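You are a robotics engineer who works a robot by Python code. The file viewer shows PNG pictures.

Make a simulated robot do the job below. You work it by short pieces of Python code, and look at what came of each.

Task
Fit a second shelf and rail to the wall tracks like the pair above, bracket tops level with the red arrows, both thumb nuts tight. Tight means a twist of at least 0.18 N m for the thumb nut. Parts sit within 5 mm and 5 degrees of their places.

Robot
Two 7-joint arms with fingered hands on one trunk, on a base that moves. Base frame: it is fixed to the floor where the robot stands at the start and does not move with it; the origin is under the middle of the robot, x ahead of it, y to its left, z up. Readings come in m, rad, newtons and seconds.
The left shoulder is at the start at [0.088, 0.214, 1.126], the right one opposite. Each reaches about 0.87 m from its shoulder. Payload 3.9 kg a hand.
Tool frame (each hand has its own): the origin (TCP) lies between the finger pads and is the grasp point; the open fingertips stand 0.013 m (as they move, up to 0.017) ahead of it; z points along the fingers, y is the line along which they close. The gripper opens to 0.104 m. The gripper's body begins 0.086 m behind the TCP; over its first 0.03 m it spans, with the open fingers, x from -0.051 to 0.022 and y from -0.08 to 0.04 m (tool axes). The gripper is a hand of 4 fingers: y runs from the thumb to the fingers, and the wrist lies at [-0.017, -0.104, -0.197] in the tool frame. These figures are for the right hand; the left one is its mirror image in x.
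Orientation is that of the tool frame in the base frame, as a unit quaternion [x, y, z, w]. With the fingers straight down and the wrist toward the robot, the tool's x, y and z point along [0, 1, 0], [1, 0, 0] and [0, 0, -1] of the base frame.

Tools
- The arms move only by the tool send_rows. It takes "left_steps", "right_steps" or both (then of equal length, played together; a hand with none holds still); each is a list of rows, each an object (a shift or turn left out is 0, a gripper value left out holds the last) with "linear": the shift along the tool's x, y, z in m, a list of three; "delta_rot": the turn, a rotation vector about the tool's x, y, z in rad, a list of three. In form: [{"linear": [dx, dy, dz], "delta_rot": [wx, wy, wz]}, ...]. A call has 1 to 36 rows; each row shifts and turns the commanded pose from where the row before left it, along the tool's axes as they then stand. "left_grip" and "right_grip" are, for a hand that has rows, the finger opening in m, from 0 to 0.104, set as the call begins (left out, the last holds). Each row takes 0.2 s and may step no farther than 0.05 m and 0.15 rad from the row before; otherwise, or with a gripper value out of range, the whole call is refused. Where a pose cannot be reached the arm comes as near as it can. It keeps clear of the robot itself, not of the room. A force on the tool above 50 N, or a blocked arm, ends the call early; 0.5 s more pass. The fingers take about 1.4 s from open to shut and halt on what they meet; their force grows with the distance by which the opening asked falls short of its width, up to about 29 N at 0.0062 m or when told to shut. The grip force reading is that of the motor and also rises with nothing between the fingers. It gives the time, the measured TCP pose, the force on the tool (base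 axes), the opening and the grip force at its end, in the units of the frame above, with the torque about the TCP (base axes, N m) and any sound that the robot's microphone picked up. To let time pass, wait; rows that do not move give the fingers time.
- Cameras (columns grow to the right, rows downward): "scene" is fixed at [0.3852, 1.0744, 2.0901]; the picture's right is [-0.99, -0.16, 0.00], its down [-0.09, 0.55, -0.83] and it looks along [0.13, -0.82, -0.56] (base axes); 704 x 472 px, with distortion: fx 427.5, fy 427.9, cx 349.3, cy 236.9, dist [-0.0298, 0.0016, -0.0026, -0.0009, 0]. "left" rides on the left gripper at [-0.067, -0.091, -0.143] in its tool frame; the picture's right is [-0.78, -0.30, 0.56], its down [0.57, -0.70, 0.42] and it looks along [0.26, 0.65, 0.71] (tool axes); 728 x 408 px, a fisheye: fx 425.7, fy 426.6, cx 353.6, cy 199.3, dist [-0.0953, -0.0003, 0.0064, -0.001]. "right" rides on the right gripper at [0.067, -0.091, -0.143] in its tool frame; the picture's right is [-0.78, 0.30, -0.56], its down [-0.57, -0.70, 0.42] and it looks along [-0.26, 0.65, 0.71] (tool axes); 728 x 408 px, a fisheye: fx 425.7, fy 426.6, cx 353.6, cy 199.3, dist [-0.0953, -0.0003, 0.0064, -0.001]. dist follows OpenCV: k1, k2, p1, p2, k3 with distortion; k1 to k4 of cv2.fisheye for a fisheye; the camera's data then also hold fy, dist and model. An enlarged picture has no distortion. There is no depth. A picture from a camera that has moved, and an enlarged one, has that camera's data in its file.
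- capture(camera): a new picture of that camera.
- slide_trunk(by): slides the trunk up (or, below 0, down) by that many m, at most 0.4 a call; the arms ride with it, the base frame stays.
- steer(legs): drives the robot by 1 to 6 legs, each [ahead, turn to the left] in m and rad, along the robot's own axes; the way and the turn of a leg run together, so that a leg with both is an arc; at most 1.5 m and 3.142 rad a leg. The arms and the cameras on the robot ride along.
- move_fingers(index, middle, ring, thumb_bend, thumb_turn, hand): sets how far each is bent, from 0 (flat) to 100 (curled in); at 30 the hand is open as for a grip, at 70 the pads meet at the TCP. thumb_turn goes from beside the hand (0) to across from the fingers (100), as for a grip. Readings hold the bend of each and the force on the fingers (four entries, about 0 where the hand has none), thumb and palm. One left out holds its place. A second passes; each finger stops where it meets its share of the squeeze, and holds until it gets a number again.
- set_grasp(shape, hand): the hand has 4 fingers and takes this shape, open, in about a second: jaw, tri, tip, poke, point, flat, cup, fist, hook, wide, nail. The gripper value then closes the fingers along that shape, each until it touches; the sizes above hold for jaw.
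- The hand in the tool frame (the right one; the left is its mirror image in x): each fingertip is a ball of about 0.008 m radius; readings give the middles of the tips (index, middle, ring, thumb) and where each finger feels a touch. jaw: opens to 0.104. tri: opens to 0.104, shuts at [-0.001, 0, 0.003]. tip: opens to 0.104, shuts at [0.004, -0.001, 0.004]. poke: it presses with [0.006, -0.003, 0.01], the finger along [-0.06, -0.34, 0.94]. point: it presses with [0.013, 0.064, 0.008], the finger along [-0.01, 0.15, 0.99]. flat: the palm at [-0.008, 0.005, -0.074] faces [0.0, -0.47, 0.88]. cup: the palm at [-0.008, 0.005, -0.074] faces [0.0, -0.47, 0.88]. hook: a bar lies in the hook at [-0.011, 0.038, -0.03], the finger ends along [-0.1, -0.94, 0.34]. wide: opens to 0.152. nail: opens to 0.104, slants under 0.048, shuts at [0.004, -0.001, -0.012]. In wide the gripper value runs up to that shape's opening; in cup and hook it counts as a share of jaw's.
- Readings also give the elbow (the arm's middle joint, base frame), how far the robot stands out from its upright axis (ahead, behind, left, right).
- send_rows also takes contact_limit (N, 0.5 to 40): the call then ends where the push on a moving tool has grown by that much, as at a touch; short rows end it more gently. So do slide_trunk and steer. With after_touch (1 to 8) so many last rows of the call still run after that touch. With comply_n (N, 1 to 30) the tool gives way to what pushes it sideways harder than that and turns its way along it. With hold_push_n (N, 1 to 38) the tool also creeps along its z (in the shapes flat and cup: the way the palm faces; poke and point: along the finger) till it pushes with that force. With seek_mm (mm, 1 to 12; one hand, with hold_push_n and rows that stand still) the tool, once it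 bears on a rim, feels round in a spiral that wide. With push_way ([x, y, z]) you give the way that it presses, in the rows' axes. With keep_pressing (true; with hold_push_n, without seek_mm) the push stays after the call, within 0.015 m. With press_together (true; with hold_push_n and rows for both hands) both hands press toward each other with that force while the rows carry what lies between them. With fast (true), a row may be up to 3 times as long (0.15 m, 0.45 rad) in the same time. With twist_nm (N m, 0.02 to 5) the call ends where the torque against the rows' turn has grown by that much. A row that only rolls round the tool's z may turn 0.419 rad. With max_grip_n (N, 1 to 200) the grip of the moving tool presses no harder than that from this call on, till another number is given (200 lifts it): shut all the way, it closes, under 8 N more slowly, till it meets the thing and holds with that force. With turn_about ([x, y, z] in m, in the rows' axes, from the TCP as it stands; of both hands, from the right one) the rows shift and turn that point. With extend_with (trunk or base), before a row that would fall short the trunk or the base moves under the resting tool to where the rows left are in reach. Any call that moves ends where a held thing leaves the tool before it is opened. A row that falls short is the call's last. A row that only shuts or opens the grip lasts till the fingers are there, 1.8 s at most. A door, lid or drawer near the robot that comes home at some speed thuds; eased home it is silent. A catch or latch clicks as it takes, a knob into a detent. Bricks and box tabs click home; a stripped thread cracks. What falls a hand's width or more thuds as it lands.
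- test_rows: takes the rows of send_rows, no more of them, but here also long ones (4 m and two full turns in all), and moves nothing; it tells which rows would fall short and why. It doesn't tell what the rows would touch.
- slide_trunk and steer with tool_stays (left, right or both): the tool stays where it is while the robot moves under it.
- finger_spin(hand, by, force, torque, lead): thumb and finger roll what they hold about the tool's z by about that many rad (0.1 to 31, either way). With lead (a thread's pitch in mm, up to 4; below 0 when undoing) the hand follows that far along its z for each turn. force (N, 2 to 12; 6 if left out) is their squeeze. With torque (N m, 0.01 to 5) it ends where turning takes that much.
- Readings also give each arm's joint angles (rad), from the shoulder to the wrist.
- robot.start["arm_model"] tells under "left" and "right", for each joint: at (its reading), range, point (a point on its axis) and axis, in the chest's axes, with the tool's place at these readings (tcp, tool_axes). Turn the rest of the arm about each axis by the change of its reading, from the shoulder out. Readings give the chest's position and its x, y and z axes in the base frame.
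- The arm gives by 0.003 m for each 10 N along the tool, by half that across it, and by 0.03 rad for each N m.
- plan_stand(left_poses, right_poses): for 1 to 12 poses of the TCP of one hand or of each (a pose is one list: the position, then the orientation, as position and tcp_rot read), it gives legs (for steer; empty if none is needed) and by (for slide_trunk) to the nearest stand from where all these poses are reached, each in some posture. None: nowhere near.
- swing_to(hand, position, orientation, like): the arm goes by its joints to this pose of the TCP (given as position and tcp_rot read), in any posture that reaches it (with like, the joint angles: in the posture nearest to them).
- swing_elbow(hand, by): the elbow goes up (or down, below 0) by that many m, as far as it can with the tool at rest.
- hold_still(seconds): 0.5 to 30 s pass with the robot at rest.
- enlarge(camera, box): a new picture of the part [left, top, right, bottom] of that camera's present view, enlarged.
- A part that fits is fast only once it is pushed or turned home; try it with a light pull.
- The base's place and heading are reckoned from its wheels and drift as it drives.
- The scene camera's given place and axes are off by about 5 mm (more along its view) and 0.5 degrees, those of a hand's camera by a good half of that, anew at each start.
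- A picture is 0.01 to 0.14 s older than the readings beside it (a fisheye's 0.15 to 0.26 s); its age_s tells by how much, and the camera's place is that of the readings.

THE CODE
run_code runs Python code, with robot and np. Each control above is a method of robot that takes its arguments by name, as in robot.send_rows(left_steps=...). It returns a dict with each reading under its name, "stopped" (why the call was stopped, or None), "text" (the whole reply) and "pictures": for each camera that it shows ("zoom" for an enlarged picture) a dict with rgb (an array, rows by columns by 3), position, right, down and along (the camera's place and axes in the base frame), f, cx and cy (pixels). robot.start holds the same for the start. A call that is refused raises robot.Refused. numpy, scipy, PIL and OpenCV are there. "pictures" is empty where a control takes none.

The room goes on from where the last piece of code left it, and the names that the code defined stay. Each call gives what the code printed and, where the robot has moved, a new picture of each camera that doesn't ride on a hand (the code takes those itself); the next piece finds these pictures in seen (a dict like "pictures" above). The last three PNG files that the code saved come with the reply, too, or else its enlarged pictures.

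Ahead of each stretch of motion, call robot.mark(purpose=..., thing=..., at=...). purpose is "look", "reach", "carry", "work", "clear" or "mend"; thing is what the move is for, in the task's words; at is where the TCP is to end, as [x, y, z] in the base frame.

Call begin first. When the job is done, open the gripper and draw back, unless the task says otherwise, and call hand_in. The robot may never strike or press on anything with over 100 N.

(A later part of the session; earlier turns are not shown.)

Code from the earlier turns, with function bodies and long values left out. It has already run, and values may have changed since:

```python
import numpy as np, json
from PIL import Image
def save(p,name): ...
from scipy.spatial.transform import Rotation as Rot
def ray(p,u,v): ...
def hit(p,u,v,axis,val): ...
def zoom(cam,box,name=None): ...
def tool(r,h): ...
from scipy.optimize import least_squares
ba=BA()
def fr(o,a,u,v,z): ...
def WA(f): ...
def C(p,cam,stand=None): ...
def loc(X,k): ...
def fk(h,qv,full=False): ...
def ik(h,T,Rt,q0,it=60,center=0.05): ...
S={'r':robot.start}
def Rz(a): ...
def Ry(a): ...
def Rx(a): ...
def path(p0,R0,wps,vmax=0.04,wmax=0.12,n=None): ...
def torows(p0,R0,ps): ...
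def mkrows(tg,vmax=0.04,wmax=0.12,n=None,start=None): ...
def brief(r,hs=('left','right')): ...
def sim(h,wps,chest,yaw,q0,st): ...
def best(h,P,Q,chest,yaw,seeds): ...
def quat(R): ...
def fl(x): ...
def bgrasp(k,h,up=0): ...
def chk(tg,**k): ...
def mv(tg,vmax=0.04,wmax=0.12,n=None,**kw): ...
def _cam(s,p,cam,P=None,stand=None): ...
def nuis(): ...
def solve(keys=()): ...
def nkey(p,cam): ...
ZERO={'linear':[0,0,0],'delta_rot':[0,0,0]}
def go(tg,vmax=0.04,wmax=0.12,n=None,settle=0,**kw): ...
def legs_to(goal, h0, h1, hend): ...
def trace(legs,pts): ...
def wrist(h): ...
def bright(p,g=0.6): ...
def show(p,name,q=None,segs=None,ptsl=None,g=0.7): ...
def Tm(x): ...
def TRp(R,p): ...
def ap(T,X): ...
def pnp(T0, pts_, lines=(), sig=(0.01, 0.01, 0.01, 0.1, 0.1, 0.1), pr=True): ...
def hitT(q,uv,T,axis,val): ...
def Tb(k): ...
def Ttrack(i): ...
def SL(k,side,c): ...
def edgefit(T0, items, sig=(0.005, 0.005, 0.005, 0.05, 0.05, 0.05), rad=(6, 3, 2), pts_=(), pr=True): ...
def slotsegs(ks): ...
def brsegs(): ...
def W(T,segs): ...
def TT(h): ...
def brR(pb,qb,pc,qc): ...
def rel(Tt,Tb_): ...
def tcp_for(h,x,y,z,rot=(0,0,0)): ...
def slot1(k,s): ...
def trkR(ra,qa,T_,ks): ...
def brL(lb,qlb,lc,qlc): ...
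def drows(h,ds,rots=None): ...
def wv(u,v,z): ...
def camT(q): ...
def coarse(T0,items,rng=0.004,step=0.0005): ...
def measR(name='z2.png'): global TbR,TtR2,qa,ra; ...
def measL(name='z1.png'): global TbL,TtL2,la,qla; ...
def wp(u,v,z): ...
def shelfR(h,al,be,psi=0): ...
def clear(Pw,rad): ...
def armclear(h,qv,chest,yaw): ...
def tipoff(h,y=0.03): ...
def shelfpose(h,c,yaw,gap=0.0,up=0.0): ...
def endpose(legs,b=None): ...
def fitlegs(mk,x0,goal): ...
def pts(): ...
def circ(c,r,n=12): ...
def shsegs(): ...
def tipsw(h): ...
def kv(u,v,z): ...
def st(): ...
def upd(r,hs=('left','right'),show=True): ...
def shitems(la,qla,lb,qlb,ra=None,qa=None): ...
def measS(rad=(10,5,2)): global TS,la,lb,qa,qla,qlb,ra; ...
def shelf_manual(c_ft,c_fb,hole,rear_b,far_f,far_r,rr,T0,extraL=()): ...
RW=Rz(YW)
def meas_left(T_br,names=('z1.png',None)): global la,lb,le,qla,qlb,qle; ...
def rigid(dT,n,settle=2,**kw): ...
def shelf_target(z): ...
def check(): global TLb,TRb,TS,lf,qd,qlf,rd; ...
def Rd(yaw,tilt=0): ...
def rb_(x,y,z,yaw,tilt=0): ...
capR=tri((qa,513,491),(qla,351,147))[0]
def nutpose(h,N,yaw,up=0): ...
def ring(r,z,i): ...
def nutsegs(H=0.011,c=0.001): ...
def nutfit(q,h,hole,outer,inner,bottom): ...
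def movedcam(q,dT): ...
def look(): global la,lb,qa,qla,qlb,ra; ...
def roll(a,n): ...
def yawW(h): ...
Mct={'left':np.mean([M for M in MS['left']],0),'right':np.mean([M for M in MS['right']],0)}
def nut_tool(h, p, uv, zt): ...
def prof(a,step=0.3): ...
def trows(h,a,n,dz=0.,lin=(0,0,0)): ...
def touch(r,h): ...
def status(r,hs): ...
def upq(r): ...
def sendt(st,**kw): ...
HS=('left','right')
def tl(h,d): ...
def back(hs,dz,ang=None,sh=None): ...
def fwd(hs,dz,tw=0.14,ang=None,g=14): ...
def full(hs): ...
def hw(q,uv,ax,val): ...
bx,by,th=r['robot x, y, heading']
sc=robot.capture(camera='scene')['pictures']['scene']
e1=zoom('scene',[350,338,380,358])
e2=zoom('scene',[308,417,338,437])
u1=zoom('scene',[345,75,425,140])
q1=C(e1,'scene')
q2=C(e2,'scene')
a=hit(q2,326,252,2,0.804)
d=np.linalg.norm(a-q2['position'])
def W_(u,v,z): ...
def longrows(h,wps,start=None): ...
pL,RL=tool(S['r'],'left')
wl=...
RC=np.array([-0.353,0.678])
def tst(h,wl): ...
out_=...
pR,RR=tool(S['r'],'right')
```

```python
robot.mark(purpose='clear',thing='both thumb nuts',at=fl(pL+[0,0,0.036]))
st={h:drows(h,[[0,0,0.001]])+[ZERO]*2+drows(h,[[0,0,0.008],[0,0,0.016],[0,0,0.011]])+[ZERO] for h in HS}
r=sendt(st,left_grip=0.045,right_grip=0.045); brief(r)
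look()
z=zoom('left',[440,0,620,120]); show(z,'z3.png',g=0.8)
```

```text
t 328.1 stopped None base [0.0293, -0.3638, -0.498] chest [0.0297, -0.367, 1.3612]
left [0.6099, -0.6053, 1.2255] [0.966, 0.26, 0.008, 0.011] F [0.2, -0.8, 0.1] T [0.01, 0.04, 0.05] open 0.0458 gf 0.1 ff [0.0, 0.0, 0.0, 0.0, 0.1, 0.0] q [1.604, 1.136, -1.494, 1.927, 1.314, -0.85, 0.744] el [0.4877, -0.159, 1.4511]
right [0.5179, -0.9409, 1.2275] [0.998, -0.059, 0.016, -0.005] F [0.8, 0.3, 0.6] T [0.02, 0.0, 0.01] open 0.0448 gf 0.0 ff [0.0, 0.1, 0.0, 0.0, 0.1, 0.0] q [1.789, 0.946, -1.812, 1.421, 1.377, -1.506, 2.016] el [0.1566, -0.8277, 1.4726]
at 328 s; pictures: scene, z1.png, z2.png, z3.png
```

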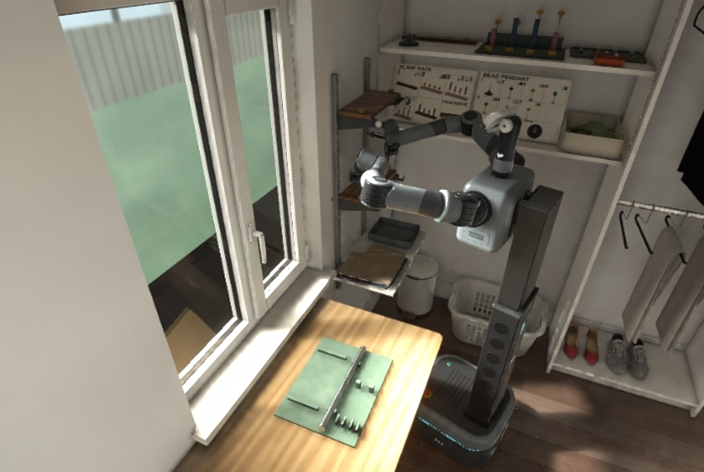

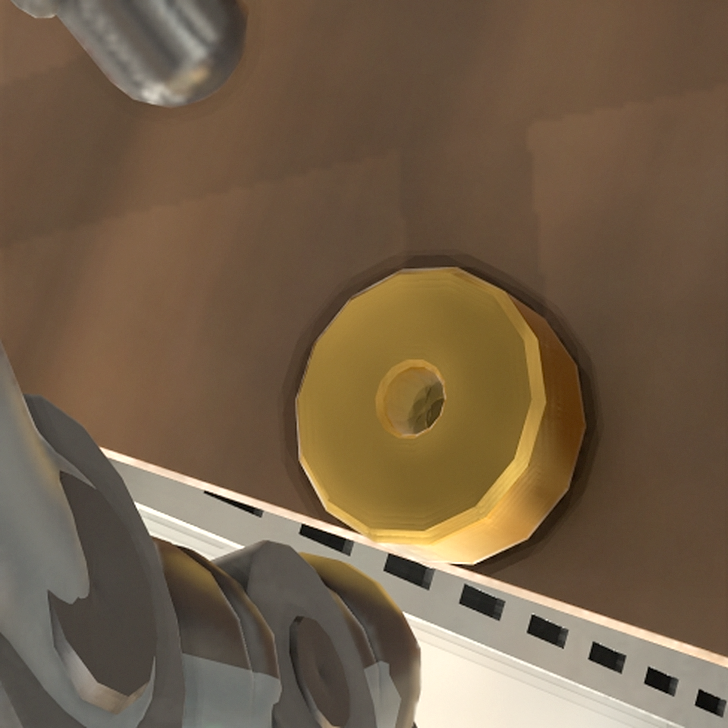

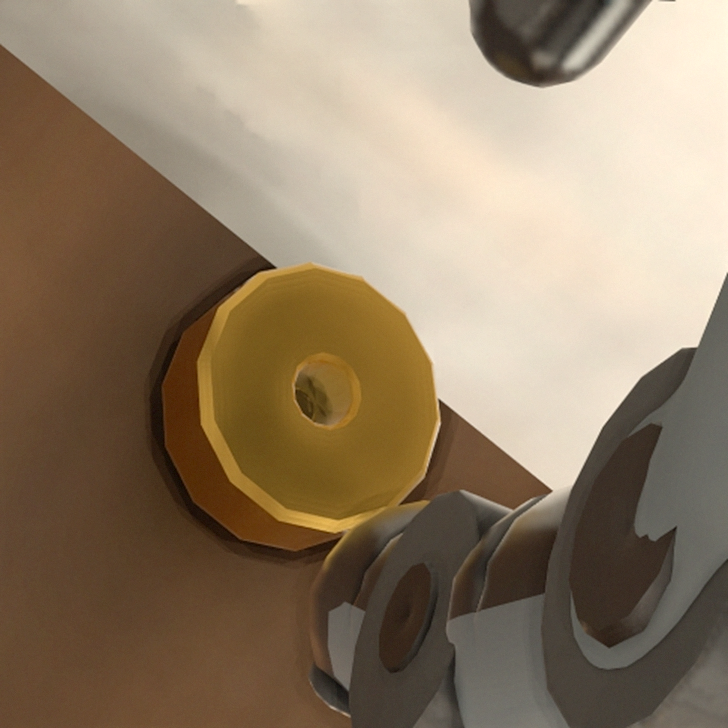

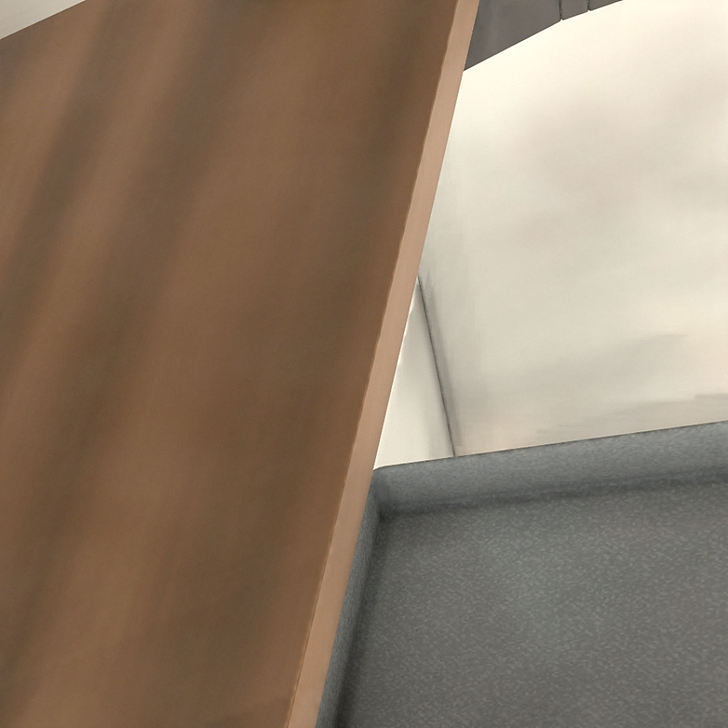

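```python
tg={'left':[(W_(-0.19,0.12,1.20),Rd(-0.55,0)),(W_(-0.22,0.30,1.04),Rd(-0.25,0)),(W_(-0.30,0.54,0.96),Rd(0,0)),(W_(*RC,0.92),Rd(0,0))],
    'right':[(W_(-0.22,-0.36,1.235),Rd(-0.8,0)),(W_(-0.32,-0.385,1.25),Rd(0,0))]}
print(len(mkrows(tg,0.045,0.13)['left']))
robot.mark(purpose='reach',thing='rail',at=fl(tg['left'][-1][0]))
r=mv(tg,0.045,0.13)
r=upd(robot.set_grasp(shape='jaw',hand='left'))
pl=robot.capture(camera='left')['pictures']['left']; pr=robot.capture(camera='right')['pictures']['right']
Image.fromarray(np.vstack([bright(pl,0.8),bright(pr,0.7)])).save('z1.png')
```

```text
20
t 334.3 stopped None base [0.0293, -0.3638, -0.498] chest [0.0292, -0.3668, 1.3609]
left [0.5467, 0.1037, 0.9182] [0.786, 0.619, 0.0, 0.0] F [0.5, 0.4, -0.7] T [0.0, 0.01, -0.03] open 0.0459 gf 0.2 ff [0.1, 0.0, 0.0, 0.1, 0.0, 0.1] q [-0.815, 0.761, 0.541, 1.716, 1.276, -0.712, -0.393] el [0.1265, 0.0504, 1.2247]
right [0.3295, -0.9373, 1.251] [0.786, 0.618, -0.001, 0.001] F [0.0, -0.6, 0.7] T [-0.01, -0.01, 0.0] open 0.0448 gf 0.1 ff [0.1, 0.0, 0.0, 0.0, 0.0, 0.0] q [1.822, 1.939, -1.794, 2.176, 1.611, -0.836, 0.365] el [-0.1196, -0.846, 1.4682]
{'stops so far': 1}
left err mm [-0.6  0.1 -1.8] rot [0.     0.     0.0009]
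right err mm [ 0.2 -0.   1. ] rot [-0.0028  0.0003 -0.0007]
t 335.2 stopped None base [0.0293, -0.3638, -0.498] chest [0.0293, -0.3667, 1.3609]
left [0.5465, 0.1036, 0.9179] [0.786, 0.619, 0.0, 0.0] F [0.8, 0.2, -0.1] T [-0.02, 0.0, 0.01] open 0.0927 gf 0.0 ff [0.0, 0.1, 0.0, 0.0, 0.0, 0.0] q [-0.815, 0.761, 0.541, 1.716, 1.272, -0.712, -0.393] el [0.1273, 0.0488, 1.2254]
right [0.3295, -0.9371, 1.2508] [0.786, 0.618, -0.002, 0.001] F [-0.6, 0.0, 0.1] T [0.01, 0.01, -0.02] open 0.0448 gf 0.0 ff [0.0, 0.0, 0.1, 0.0, 0.0, 0.1] q [1.822, 1.939, -1.794, 2.176, 1.611, -0.836, 0.365] el [-0.1196, -0.846, 1.4682]
{'stops so far': 1}
at 335 s; pictures: scene, z1.png
```

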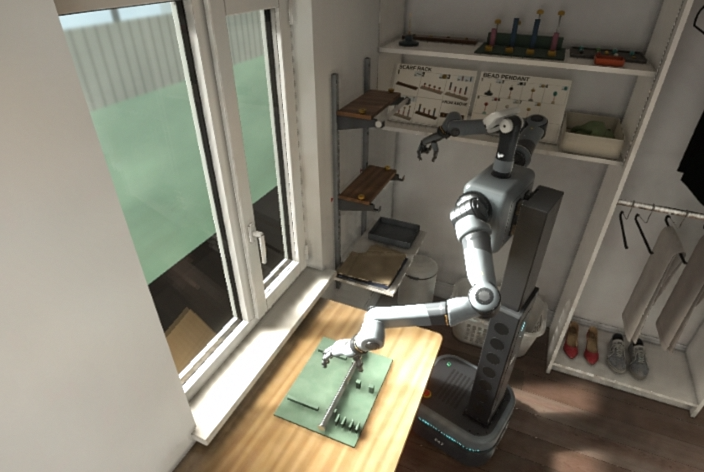

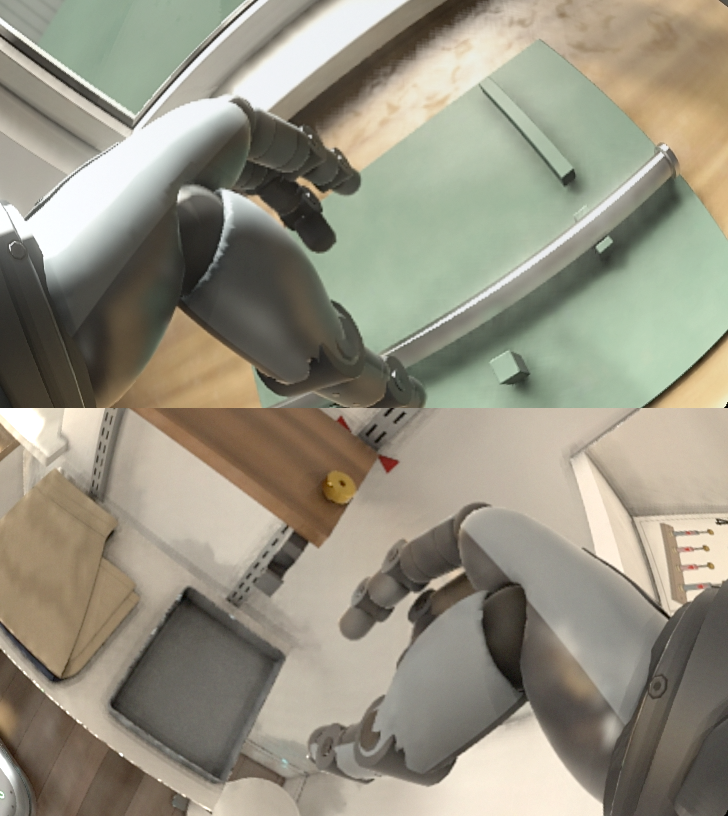

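```python
ra1=zoom('left',[620,115,710,205]); ra2=zoom('left',[370,230,560,408])
Image.fromarray(np.hstack([bright(ra1,0.9),bright(ra2,0.9)])).save('z1.png')
s1=zoom('scene',[330,155,420,215]); s2=zoom('scene',[330,80,420,140])
Image.fromarray(np.vstack([bright(s2,0.6),bright(s1,0.6)])).save('z2.png')
rb=zoom('right',[220,50,380,210]); show(rb,'z3.png',g=0.7)
```

```text
at 339 s; pictures: z1.png, z2.png, z3.png
```

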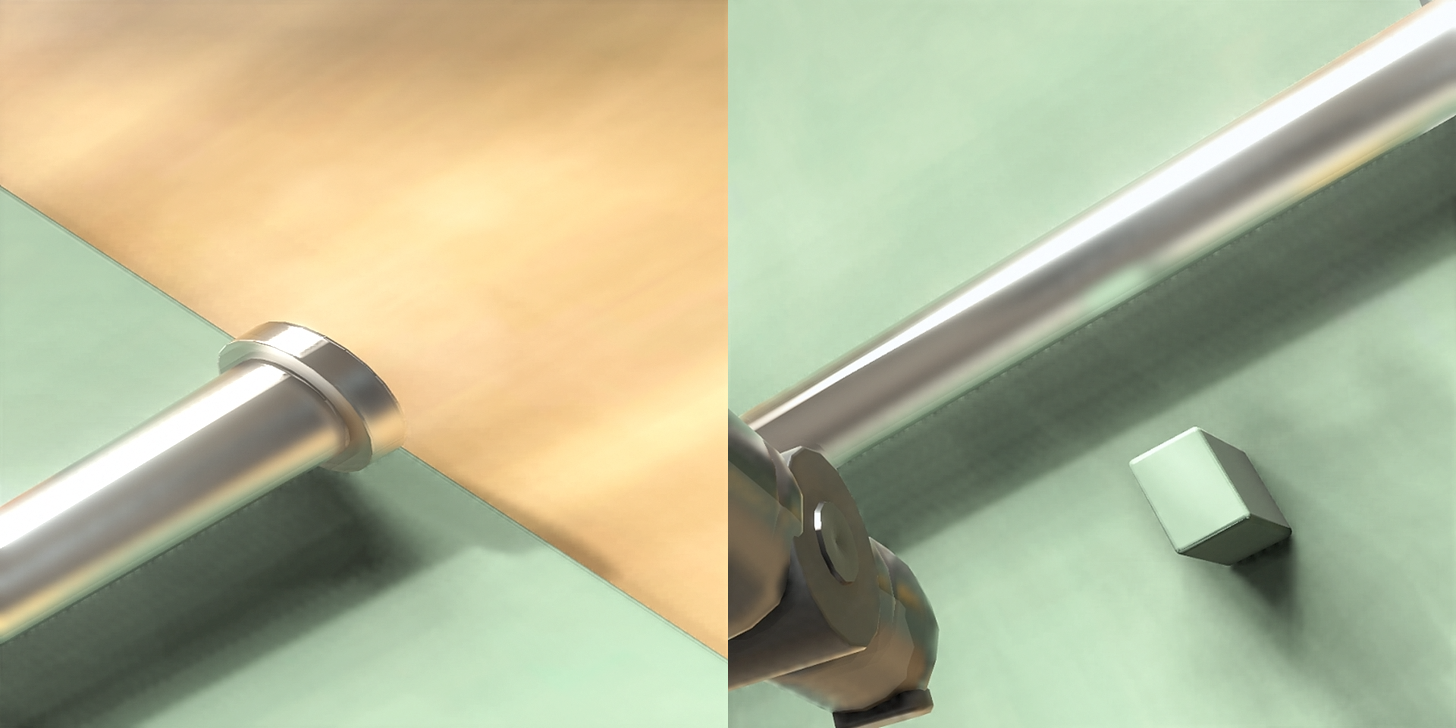

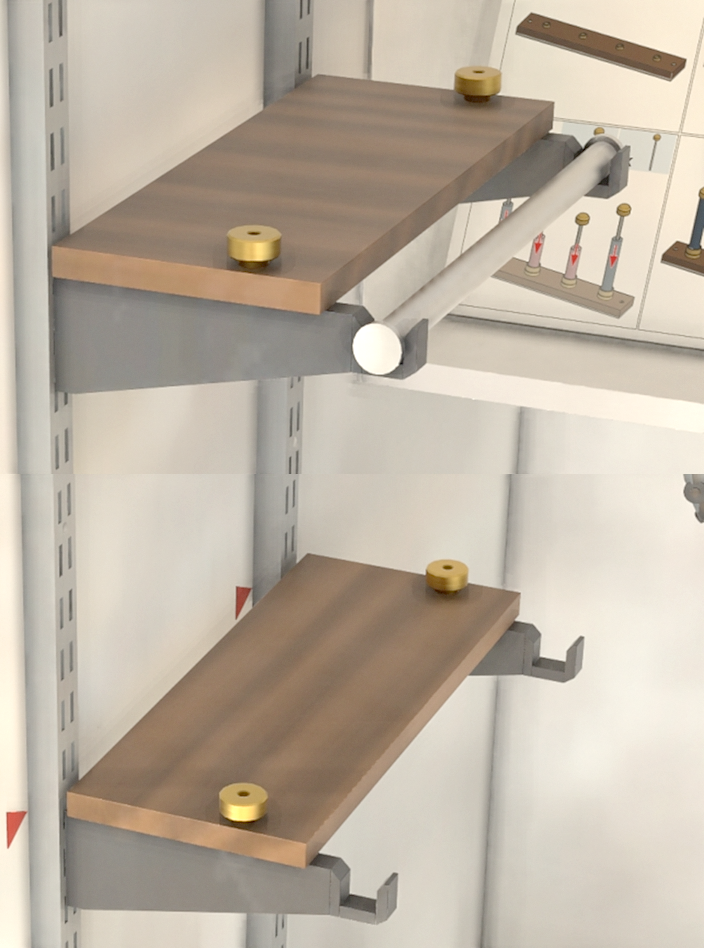

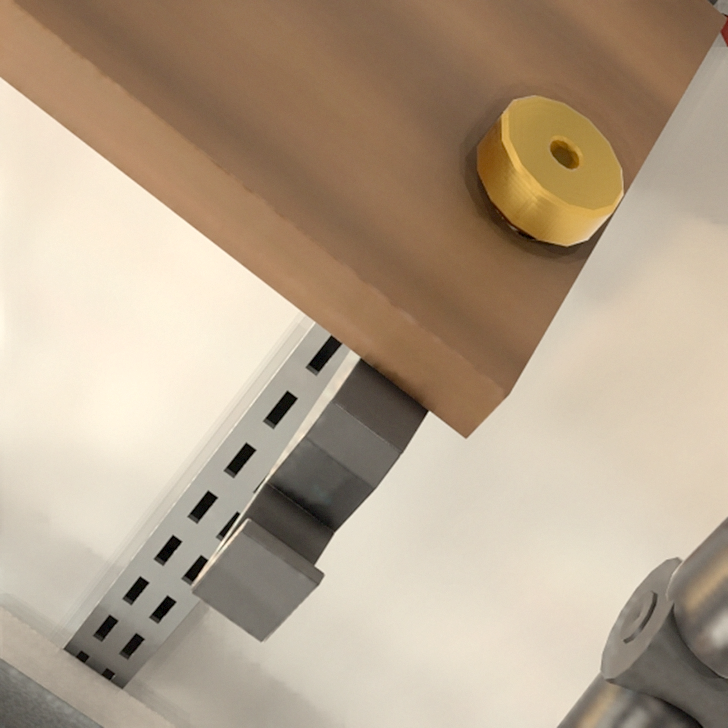

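```python
n1=zoom('right',[318,62,362,106]); show(n1,'z1.png',g=0.55)
qs=C(sc,'scene')
ims=[]
for uv in [(362.5,111.5),(391,91),(361,197),(387,168)]:
    z=zoom('scene',[uv[0]-9,uv[1]-6,uv[0]+9,uv[1]+6]); ims.append(bright(z,0.6))
Image.fromarray(np.vstack([np.hstack(ims[:2]),np.hstack(ims[2:])])).save('z2.png')
```

```text
at 342 s; pictures: z1.png, z2.png
```

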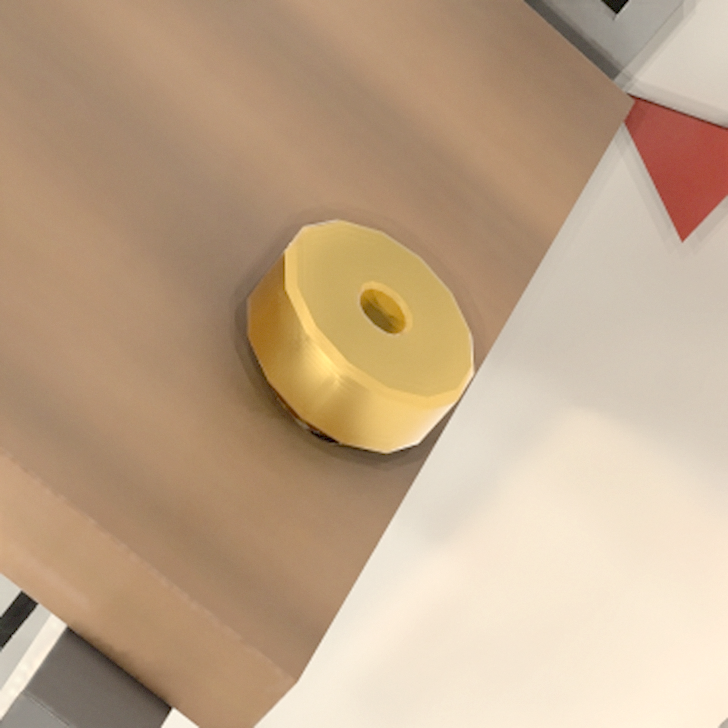

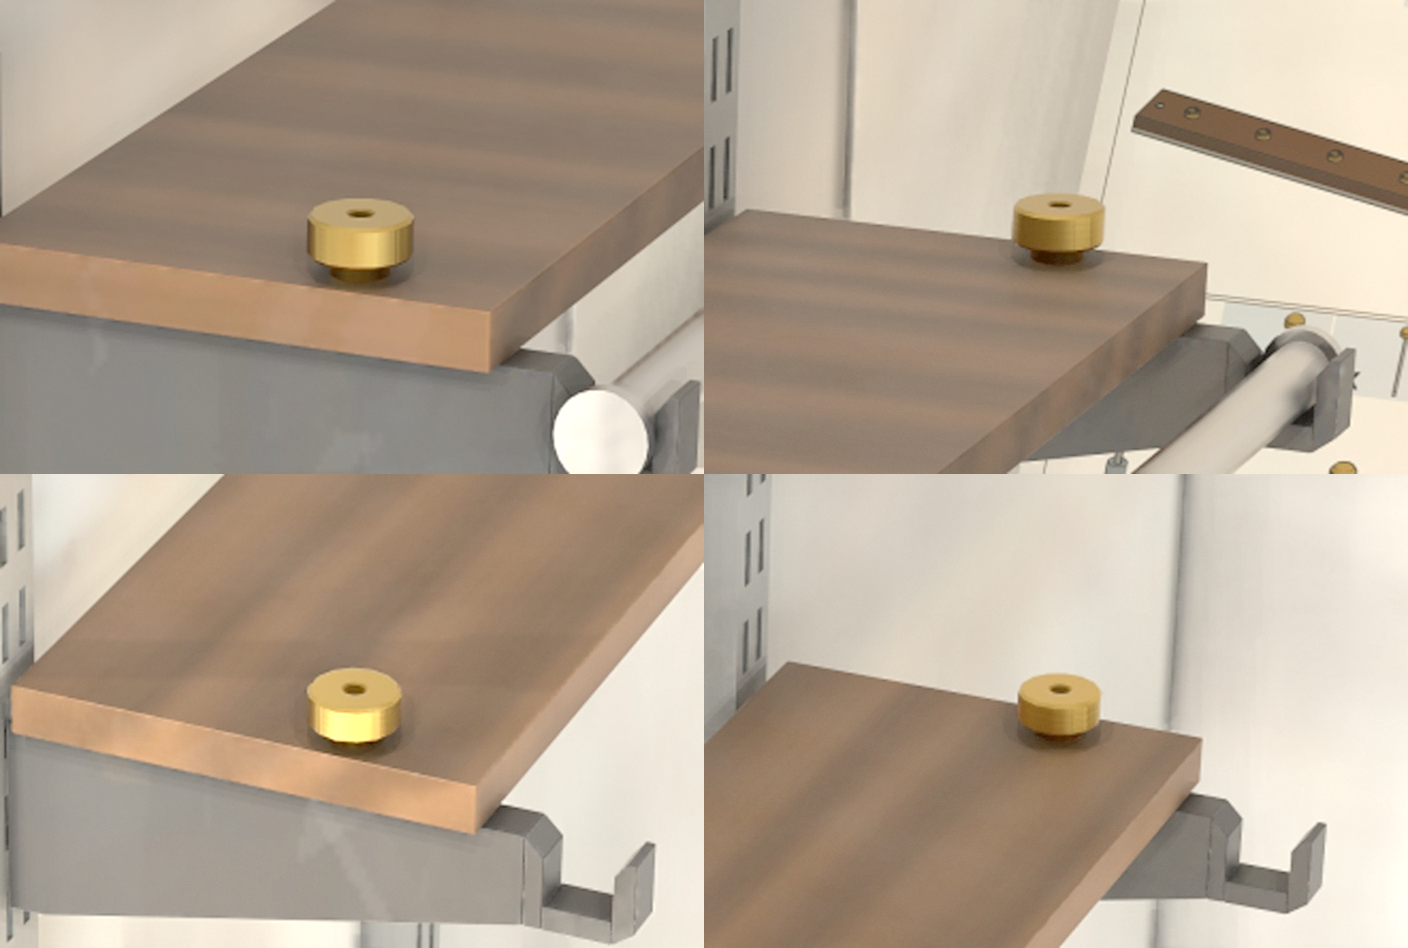

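```python
r=S['r']; qa1=C(ra1,'left'); qa2=C(ra2,'left'); ql=C(pl,'left')
def linedist(q,uv,P,d):
    o,e=ray(q,*uv); n=np.cross(e,d); n/=np.linalg.norm(n); return (o-P)@n
ed=[(qa1,(0,508),1),(qa1,(222,374),1),(qa1,(0,642),-1),(qa1,(335,458),-1),(qa2,(32,405),1),(qa2,(692,6),1),(qa2,(112,465),-1),(qa2,(727,117),-1)]
def fitrail(ed,zc):
    def res(x):
        P=W_(x[0],0.678,zc); d=RW@np.array([-np.sin(x[1]),np.cos(x[1]),0])
        return [abs(linedist(q,uv,P,d))-x[2] for q,uv,s in ed]
    best_=min((least_squares(res,[u0,0,0.009]) for u0 in (-0.35,-0.355,-0.36)),key=lambda s:s.cost); return best_.x,best_.fun*1e3
for zc in (0.800,0.804,0.808):
    x,f=fitrail(ed,zc); print(zc,x,f.round(2))
    print('  cap in',loc(hit(qa1,295,405,2,zc),'W'),'out',loc(hit(qa1,330,386,2,zc),'W'))
print('mat corner',loc(hit(ql,540,40,2,0.785),'W'), 'post top',[loc(hit(qa2,*p,2,0.82),'W') for p in [(402,463),(470,428),(522,515),(450,552)]],'post foot',loc(hit(qa2,563,535,2,0.785),'W'),loc(hit(qa2,500,565,2,0.785),'W'))
m=ba.p['mat']; md=ba.p['mdim']; print('mat corner (start frame)',loc(fr(m,m[3],md[0]/2,-md[1]/2,0),'W'))
print(loc(tool(S['r'],'left')[0],'W'))
```

```text
0.8 [-0.3498  0.0103  0.0095] [-0.15 -0.01 -0.58  0.35 -0.21  0.37 -0.1   0.33]
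  cap in [-0.3481  0.492  -0.3595] out [-0.3482  0.4868 -0.3595]
0.804 [-0.3512  0.0103  0.0094] [-0.15 -0.01 -0.57  0.34 -0.2   0.36 -0.1   0.33]
  cap in [-0.3495  0.4939 -0.3555] out [-0.3497  0.4887 -0.3555]
0.808 [-0.3527  0.0103  0.0092] [-0.14 -0.01 -0.56  0.34 -0.2   0.36 -0.1   0.32]
  cap in [-0.351   0.4957 -0.3515] out [-0.3511  0.4907 -0.3515]
mat corner [-0.1717  0.4839 -0.3745] post top [array([-0.3895,  0.6613, -0.3395]), array([-0.3896,  0.648 , -0.3395]), array([-0.4043,  0.6478, -0.3395]), array([-0.4046,  0.6612, -0.3395])] post foot [-0.4046  0.6486 -0.3745] [-0.4045  0.6614 -0.3745]
mat corner (start frame) [-0.1545  0.4891 -0.3747]
[-0.3538  0.6778 -0.2416]
at 342 s; pictures: none, as the robot has not moved
```

```python
G=(W_(-0.3512,0.6765,0.806),Rd(0.008,0))
p0,R0=tool(S['r'],'left'); d=G[0]-p0
ws=np.array([0.08,0.16,0.2,0.2,0.16,0.12,0.08]); wl_=np.array([0.3,0.4,0.3,0,0,0,0])
rot=Rot.from_matrix(G[1]@R0.T).as_rotvec()
rws=drows('left',[[d[0]*b,d[1]*b,(d[2]+0.0005)*a] for a,b in zip(ws,wl_)],[rot*b for b in wl_])+[ZERO]*2
robot.mark(purpose='reach',thing='rail',at=fl(G[0]))
r=sendt({'left':rws},left_grip=0.034); brief(r,('left',)); print(loc(tool(r,'left')[0],'W'),r['left_fingertips'])
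pl=robot.capture(camera='left')['pictures']['left']; save(pl,'z1.png')
z=zoom('left',[300,190,470,360]); show(z,'z2.png',g=0.8)
```

```text
t 344.5 stopped None base [0.0293, -0.3638, -0.498] chest [0.028, -0.3663, 1.3599]
left [0.5512, 0.1008, 0.8074] [0.786, 0.619, 0.0, 0.0] F [0.2, 0.1, 0.9] T [-0.03, 0.0, 0.0] open 0.0345 gf 0.0 ff [0.1, 0.1, 0.0, 0.1, 0.0, 0.0] q [-0.579, 0.7, 0.37, 1.37, 1.328, -0.59, -0.644] el [0.1697, 0.0203, 1.1745]
[-0.3485  0.6762 -0.3521] [[-0.0086, 0.0247, 0.0036], [0.0108, 0.0249, 0.0045], [0.032, 0.0247, 0.0001], [0.0006, -0.0261, 0.003]]
at 345 s; pictures: scene, z1.png, z2.png
```

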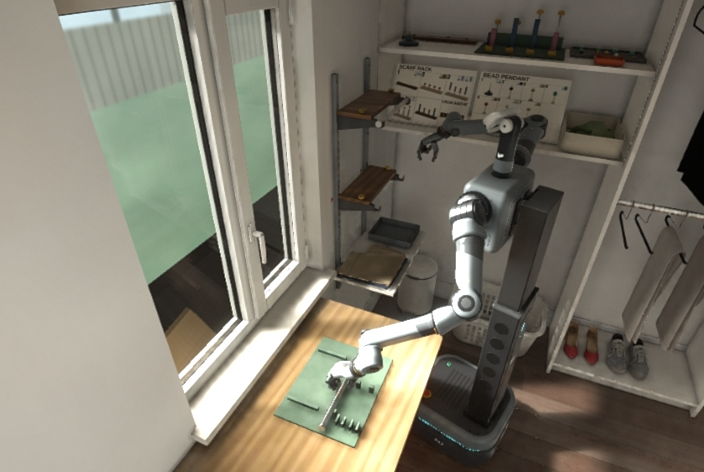

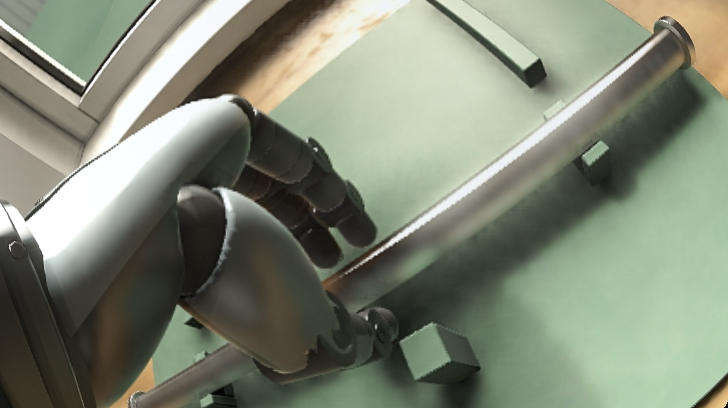

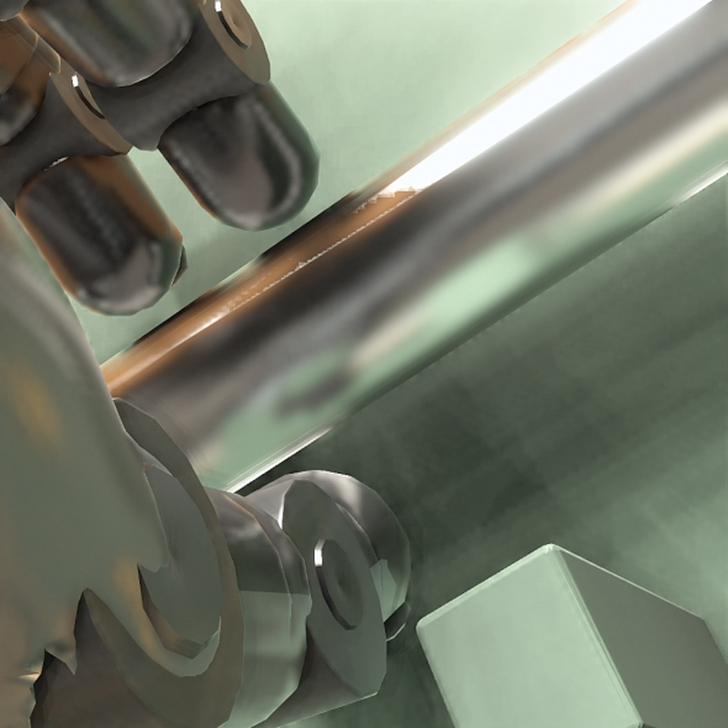

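```python
cR=zoom('left',[635,0,720,85]); cL=zoom('left',[105,358,165,408]); cm=z
Image.fromarray(np.hstack([bright(cR,0.8),bright(cL,0.6)])).save('z1.png')
for p in (cR,cL,cm): print(p['f'],p['cx'],p['cy'],p['position'],p['along'])
print(pl['along'])
```

```text
870.0 -756.1 919.9 [0.4462 0.0578 0.9506] [ 0.6924  0.1067 -0.7136]
2554.0 2062.9 -1060.2 [0.4462 0.0578 0.9506] [ 0.6924  0.1067 -0.7136]
1657.6 225.4 36.9 [0.4462 0.0578 0.9506] [ 0.6924  0.1067 -0.7136]
[ 0.6924  0.1067 -0.7136]
at 345 s; pictures: z1.png
```

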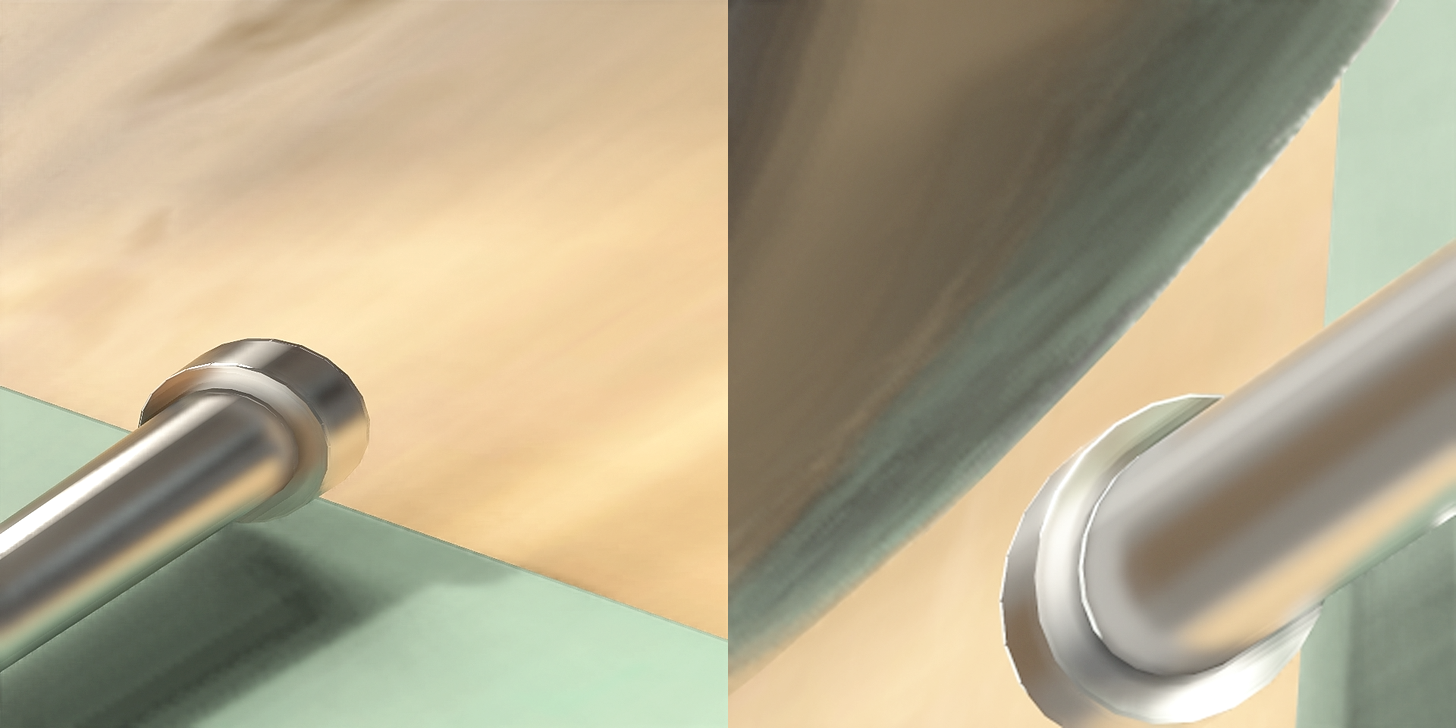

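```python
def tray(h,p,uv):
    d=np.array([(uv[0]-p['cx'])/p['f'],(uv[1]-p['cy'])/p['f'],1.]); d=Mct[h][:3,:3]@d; return Mct[h][:3,3],d/np.linalg.norm(d)
def railfit(tube,rims,x0,fix={},pr=True):
    names=['x','y','z','yaw','pit','hl','r','rc','t']; free=[i for i,n in enumerate(names) if n not in fix]
    def full_(v):
        x=np.array(x0,float); x[free]=v
        for n in fix: x[names.index(n)]=fix[n]
        return x
    def res(v):
        x=full_(v); c=x[:3]; a=np.array([1,x[3],x[4]]); a/=np.linalg.norm(a); o_=[]
        for p,uv in tube:
            o,e=tray('left',p,uv); n=np.cross(e,a); n/=np.linalg.norm(n); o_.append(abs((o-c)@n)-x[6])
        for p,uv,s,outer in rims:
            o,e=tray('left',p,uv); P=c+a*s*(x[5]+outer*x[8]); X=o+e*((P-o)@a)/(e@a); o_.append((np.linalg.norm(X-P)-x[7])*0.7)
        return np.array(o_)*1e3
    s=least_squares(res,np.array(x0,float)[free],x_scale=0.01,loss='soft_l1',f_scale=0.2); x=full_(s.x)
    if pr: print({n:round(float(v),4) for n,v in zip(names,x)},'rms',np.sqrt((s.fun**2).mean()).round(2))
    return x
tube=[(cR,u) for u in [(0,522),(150,419),(0,670),(262,505)]]+[(cL,u) for u in [(727,243),(432,440),(727,517),(522,650)]]+[(cm,u) for u in [(630,0),(105,365),(727,172),(230,491)]]
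rims=[(cR,u,-1,0) for u in [(140,419),(175,373),(215,364),(275,373),(318,415),(328,465),(310,502),(250,521)]]+[(cR,u,-1,1) for u in [(255,338),(305,344),(350,376),(369,425),(360,465)]]+\
     [(cL,u,1,0) for u in [(492,397),(422,403),(357,450),(320,510),(308,590),(327,660),(382,712),(442,724),(512,703),(572,650)]]+[(cL,u,1,1) for u in [(282,550),(273,600),(278,650),(302,700)]]
X0=[0,0,0.002,0,0,0.182,0.0094,0.014,0.005]
for zz in (0.0,0.002,0.004,0.006): xr=railfit(tube,rims,X0,{'z':zz})
xr=railfit(tube,rims,X0,{'r':0.0095}); xr=railfit(tube,rims,X0,{'rc':0.014})
```

```text
{'x': -0.0007, 'y': -0.0014, 'z': 0.0, 'yaw': -0.0074, 'pit': 0.0007, 'hl': 0.1816, 'r': 0.0094, 'rc': 0.0129, 't': 0.0048} rms 0.14
{'x': 0.0002, 'y': -0.0002, 'z': 0.002, 'yaw': -0.0074, 'pit': 0.0007, 'hl': 0.1842, 'r': 0.0095, 'rc': 0.0131, 't': 0.0048} rms 0.14
{'x': 0.0011, 'y': 0.001, 'z': 0.004, 'yaw': -0.0074, 'pit': 0.0007, 'hl': 0.1868, 'r': 0.0096, 'rc': 0.0133, 't': 0.0049} rms 0.14
{'x': 0.002, 'y': 0.0023, 'z': 0.006, 'yaw': -0.0074, 'pit': 0.0007, 'hl': 0.1893, 'r': 0.0098, 'rc': 0.0135, 't': 0.005} rms 0.15
{'x': 0.0, 'y': -0.0004, 'z': 0.0017, 'yaw': -0.0074, 'pit': 0.0007, 'hl': 0.1837, 'r': 0.0095, 'rc': 0.0131, 't': 0.0048} rms 0.14
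{'x': 0.0047, 'y': 0.0058, 'z': 0.0117, 'yaw': -0.0074, 'pit': 0.0007, 'hl': 0.1967, 'r': 0.0102, 'rc': 0.014, 't': 0.0052} rms 0.15
at 345 s; pictures: none, as the robot has not moved
```

```python
r=sendt({'left':[ZERO]*4},left_grip=0.0,max_grip_n=200); brief(r,('left',)); print(r.get('left_touch'),r.get('left_mean force'))
robot.mark(purpose='carry',thing='rail',at=fl(tool(r,'left')[0]+[0,0,0.07]))
r=sendt({'left':drows('left',[[0,0,z_] for z_ in (0.005,0.012,0.02,0.02,0.013)])+[ZERO]*3}); brief(r,('left',)); print(r.get('left_touch'),r.get('left_mean force'))
def railpics():
    global cR,cL,cm
    cR=zoom('left',[635,0,720,85]); cL=zoom('left',[105,358,165,408]); cm=zoom('left',[300,190,470,360])
    Image.fromarray(np.hstack([bright(cR,0.8),bright(cL,0.6)])).save('z1.png'); show(cm,'z2.png',g=0.8)
railpics()
```

```text
t 347.1 stopped None base [0.0293, -0.3638, -0.498] chest [0.0282, -0.3661, 1.3599]
left [0.5515, 0.1011, 0.807] [0.786, 0.618, 0.001, 0.001] F [-1.6, 0.8, 0.3] T [0.06, 0.0, -0.13] open 0.0102 gf 29.1 ff [13.7, 8.9, 4.9, 0.0, 28.5, 0.1] q [-0.578, 0.702, 0.368, 1.368, 1.33, -0.592, -0.649] el [0.171, 0.0249, 1.1769]
[[-0.0081, 0.0062, 0.002], [0.011, 0.007, 0.0033], [0.0301, 0.0069, 0.0012], [0.0002, -0.0117, 0.0024]] [-0.61, 0.15, 0.15]
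t 349.0 stopped None base [0.0293, -0.3638, -0.498] chest [0.0283, -0.3661, 1.3599]
left [0.55, 0.1021, 0.8783] [0.785, 0.619, -0.001, 0.0] F [-0.8, 0.7, -1.5] T [0.02, 0.05, 0.01] open 0.0101 gf 28.7 ff [15.1, 9.4, 3.4, 0.1, 28.4, 0.0] q [-0.735, 0.742, 0.468, 1.609, 1.267, -0.665, -0.456] el [0.1439, 0.0389, 1.208]
[[-0.0081, 0.0086, 0.0032], [0.0117, 0.0072, 0.0031], [0.0312, 0.0056, 0.0005], [-0.0001, -0.0105, 0.0015]] [0.01, 0.14, -1.66]
at 349 s; pictures: scene, z1.png, z2.png
```

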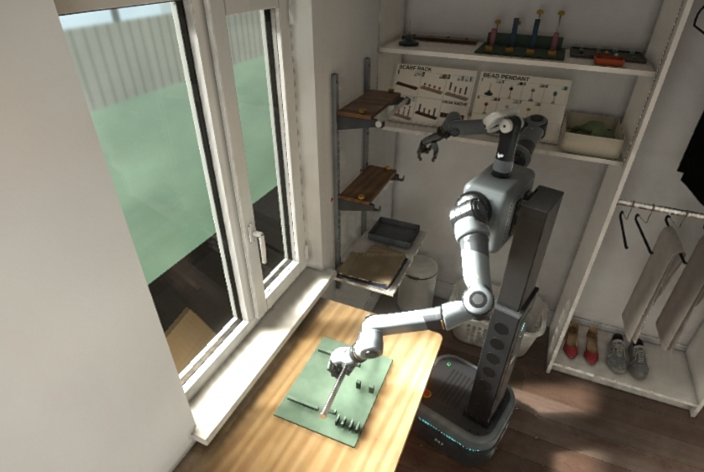

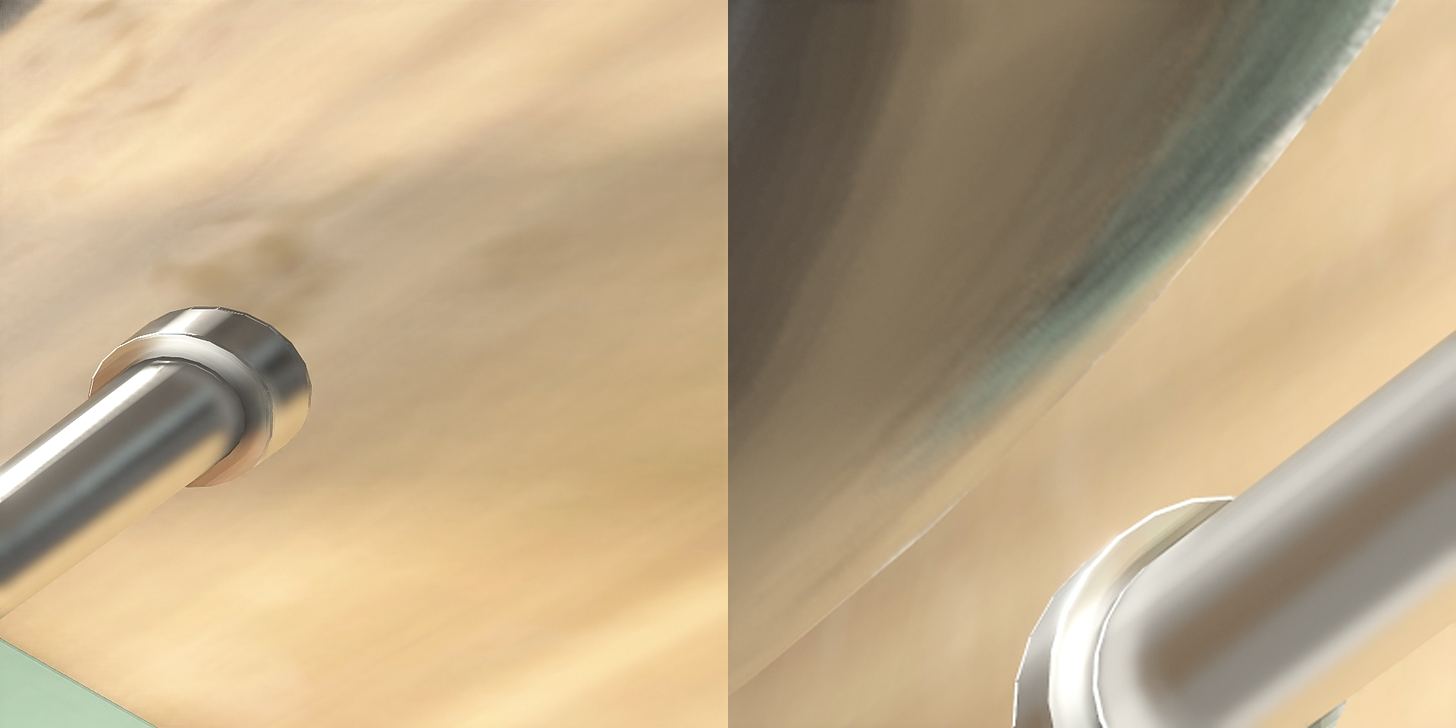

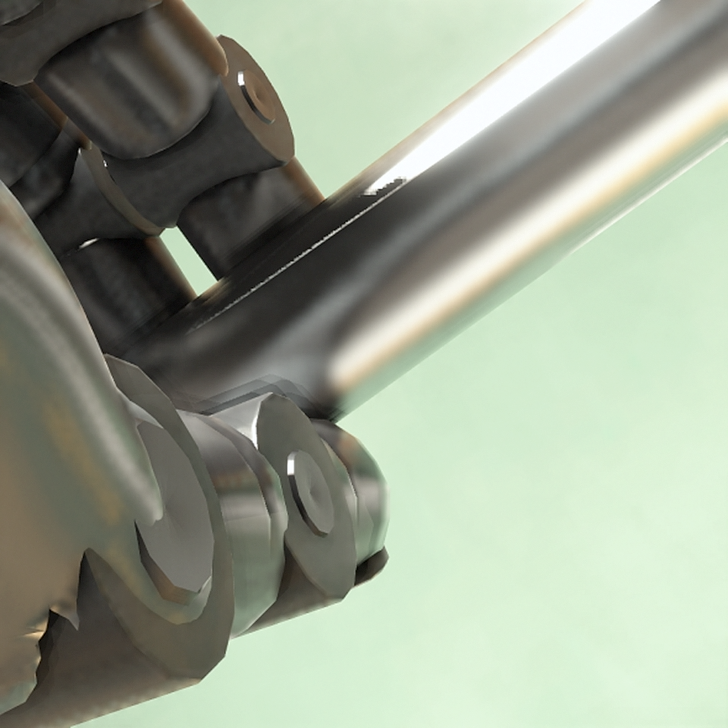

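```python
tube=[(cR,u) for u in [(0,467),(130,368),(0,618),(228,455)]]+[(cL,u) for u in [(727,335),(440,545),(727,625),(612,705)]]+[(cm,u) for u in [(585,0),(225,275),(727,140),(345,420)]]
rims=[(cR,u,-1,0) for u in [(89,390),(110,348),(155,334),(215,346),(260,385),(272,430),(255,468),(200,487)]]+[(cR,u,-1,1) for u in [(190,307),(245,313),(295,350),(311,395),(300,432)]]+\
     [(cL,u,1,0) for u in [(505,498),(452,502),(397,532),(347,585),(324,660),(322,700)]]+[(cL,u,1,1) for u in [(300,640),(287,685),(285,720)]]
xr=railfit(tube,rims,[0,0,0.002,-0.05,0,0.183,0.0095,0.013,0.0048],{'hl':0.183,'t':0.0048})
def align(a,b):
    v=np.cross(a,b); s=np.linalg.norm(v); return Rot.from_rotvec(v/max(s,1e-12)*np.arctan2(s,a@b)).as_matrix()
def railpose(P,tilt,xr,axis=None):
    a=np.array([1,xr[3],xr[4]]); a/=np.linalg.norm(a); R=Rd(0,tilt); ax=RW@np.array([0,1.,0]) if axis is None else axis
    R=align(R@a,ax)@R; return P-R@xr[:3],R
for tf in (0.7,0.8):
  car=[railpose(W_(-0.29,0.46,1.0),0,xr),railpose(W_(-0.265,0.28,1.05),0,xr),railpose(W_(-0.275,0.1,1.13),0.2,xr),railpose(W_(-0.26,-0.09,1.195),tf-0.15,xr),railpose(W_(-0.212,-0.171,1.195),tf,xr)]
  tst('left',car+[railpose(W_(-0.206,-0.171,1.147),tf,xr),railpose(W_(-0.30,-0.171,1.24),tf,xr)])
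tg={'left':car}; print(len(mkrows(tg,0.04,0.1)['left']),chk(tg,vmax=0.04,wmax=0.1))
# sweep of the rail's ends and of the wrist along the rows
p,R=tool(S['r'],'left'); a=np.array([1,xr[3],xr[4]])
for i,row in enumerate(mkrows(tg,0.04,0.1)['left']):
    p=p+R@row['linear']; R=R@Rot.from_rotvec(row['delta_rot']).as_matrix()
    if i%2==0: print(i,loc(p+R@(xr[:3]-0.188*a),'W').round(3),loc(p+R@(xr[:3]+0.188*a),'W').round(3),loc(p+R@[0.017,-0.104,-0.197],'W').round(3))
```

```text
{'x': 0.0002, 'y': -0.001, 'z': 0.0009, 'yaw': -0.0516, 'pit': 0.0153, 'hl': 0.183, 'r': 0.0095, 'rc': 0.0131, 't': 0.0048} rms 0.15
every row is in reach
every row is in reach
25 True
0 [-0.337  0.477 -0.27 ] [-0.356  0.853 -0.276] [-0.449  0.682 -0.075]
2 [-0.321  0.418 -0.23 ] [-0.334  0.794 -0.235] [-0.43   0.624 -0.035]
4 [-0.306  0.35  -0.193] [-0.313  0.726 -0.195] [-0.412  0.556  0.004]
6 [-0.291  0.279 -0.162] [-0.292  0.656 -0.162] [-0.394  0.486  0.036]
8 [-0.277  0.204 -0.139] [-0.277  0.581 -0.139] [-0.379  0.412  0.059]
10 [-0.268  0.126 -0.12 ] [-0.268  0.503 -0.12 ] [-0.37   0.333  0.078]
12 [-0.264  0.052 -0.094] [-0.264  0.428 -0.094] [-0.375  0.259  0.1  ]
14 [-0.271 -0.021 -0.059] [-0.271  0.355 -0.059] [-0.397  0.186  0.124]
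16 [-0.275 -0.095 -0.027] [-0.275  0.282 -0.027] [-0.417  0.113  0.145]
18 [-0.273 -0.17   0.006] [-0.273  0.206  0.006] [-0.443  0.037  0.15 ]
20 [-0.266 -0.246  0.032] [-0.266  0.13   0.032] [-0.46  -0.039  0.143]
22 [-0.242 -0.319  0.036] [-0.242  0.058  0.036] [-0.449 -0.111  0.116]
24 [-0.212 -0.359  0.035] [-0.212  0.017  0.035] [-0.425 -0.152  0.1  ]
at 349 s; pictures: scene
```

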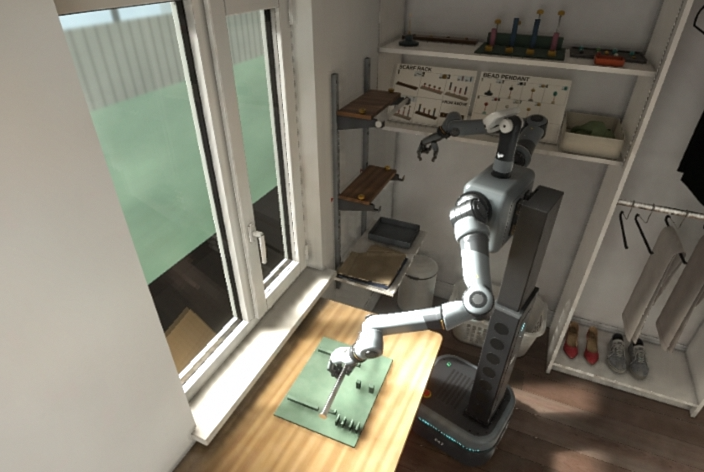

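```python
robot.mark(purpose='carry',thing='rail',at=fl(railpose(W_(-0.206,-0.171,1.147),0.8,xr)[0]))
r=mv(tg,0.04,0.1,settle=3); print(r.get('left_mean force'),r.get('left_touch'))
railpics()
pl=robot.capture(camera='left')['pictures']['left']; pr=robot.capture(camera='right')['pictures']['right']
Image.fromarray(np.vstack([bright(pl,0.8),bright(pr,0.7)])).save('z3.png')
```

```text
t 355.5 stopped None base [0.0293, -0.3638, -0.498] chest [0.0285, -0.3668, 1.3616]
left [0.4897, -0.7579, 1.195] [0.736, 0.554, 0.254, 0.296] F [0.3, 0.9, -1.4] T [0.01, 0.03, 0.0] open 0.0092 gf 29.0 ff [13.4, 10.5, 3.2, 0.1, 28.4, 0.0] q [0.808, -0.035, -1.091, 1.426, -0.747, -1.623, 1.372] el [0.3525, -0.3637, 1.1663]
{'stops so far': 1}
left err mm [ 5.1 -3.  -1.3] rot [-0.0018 -0.0001  0.0015]
[-0.13, -0.2, -1.99] [[-0.0083, 0.0082, 0.0028], [0.0118, 0.0065, 0.0037], [0.0299, 0.0057, -0.0002], [-0.0001, -0.0111, 0.0025]]
at 356 s; pictures: scene, z1.png, z2.png, z3.png
```

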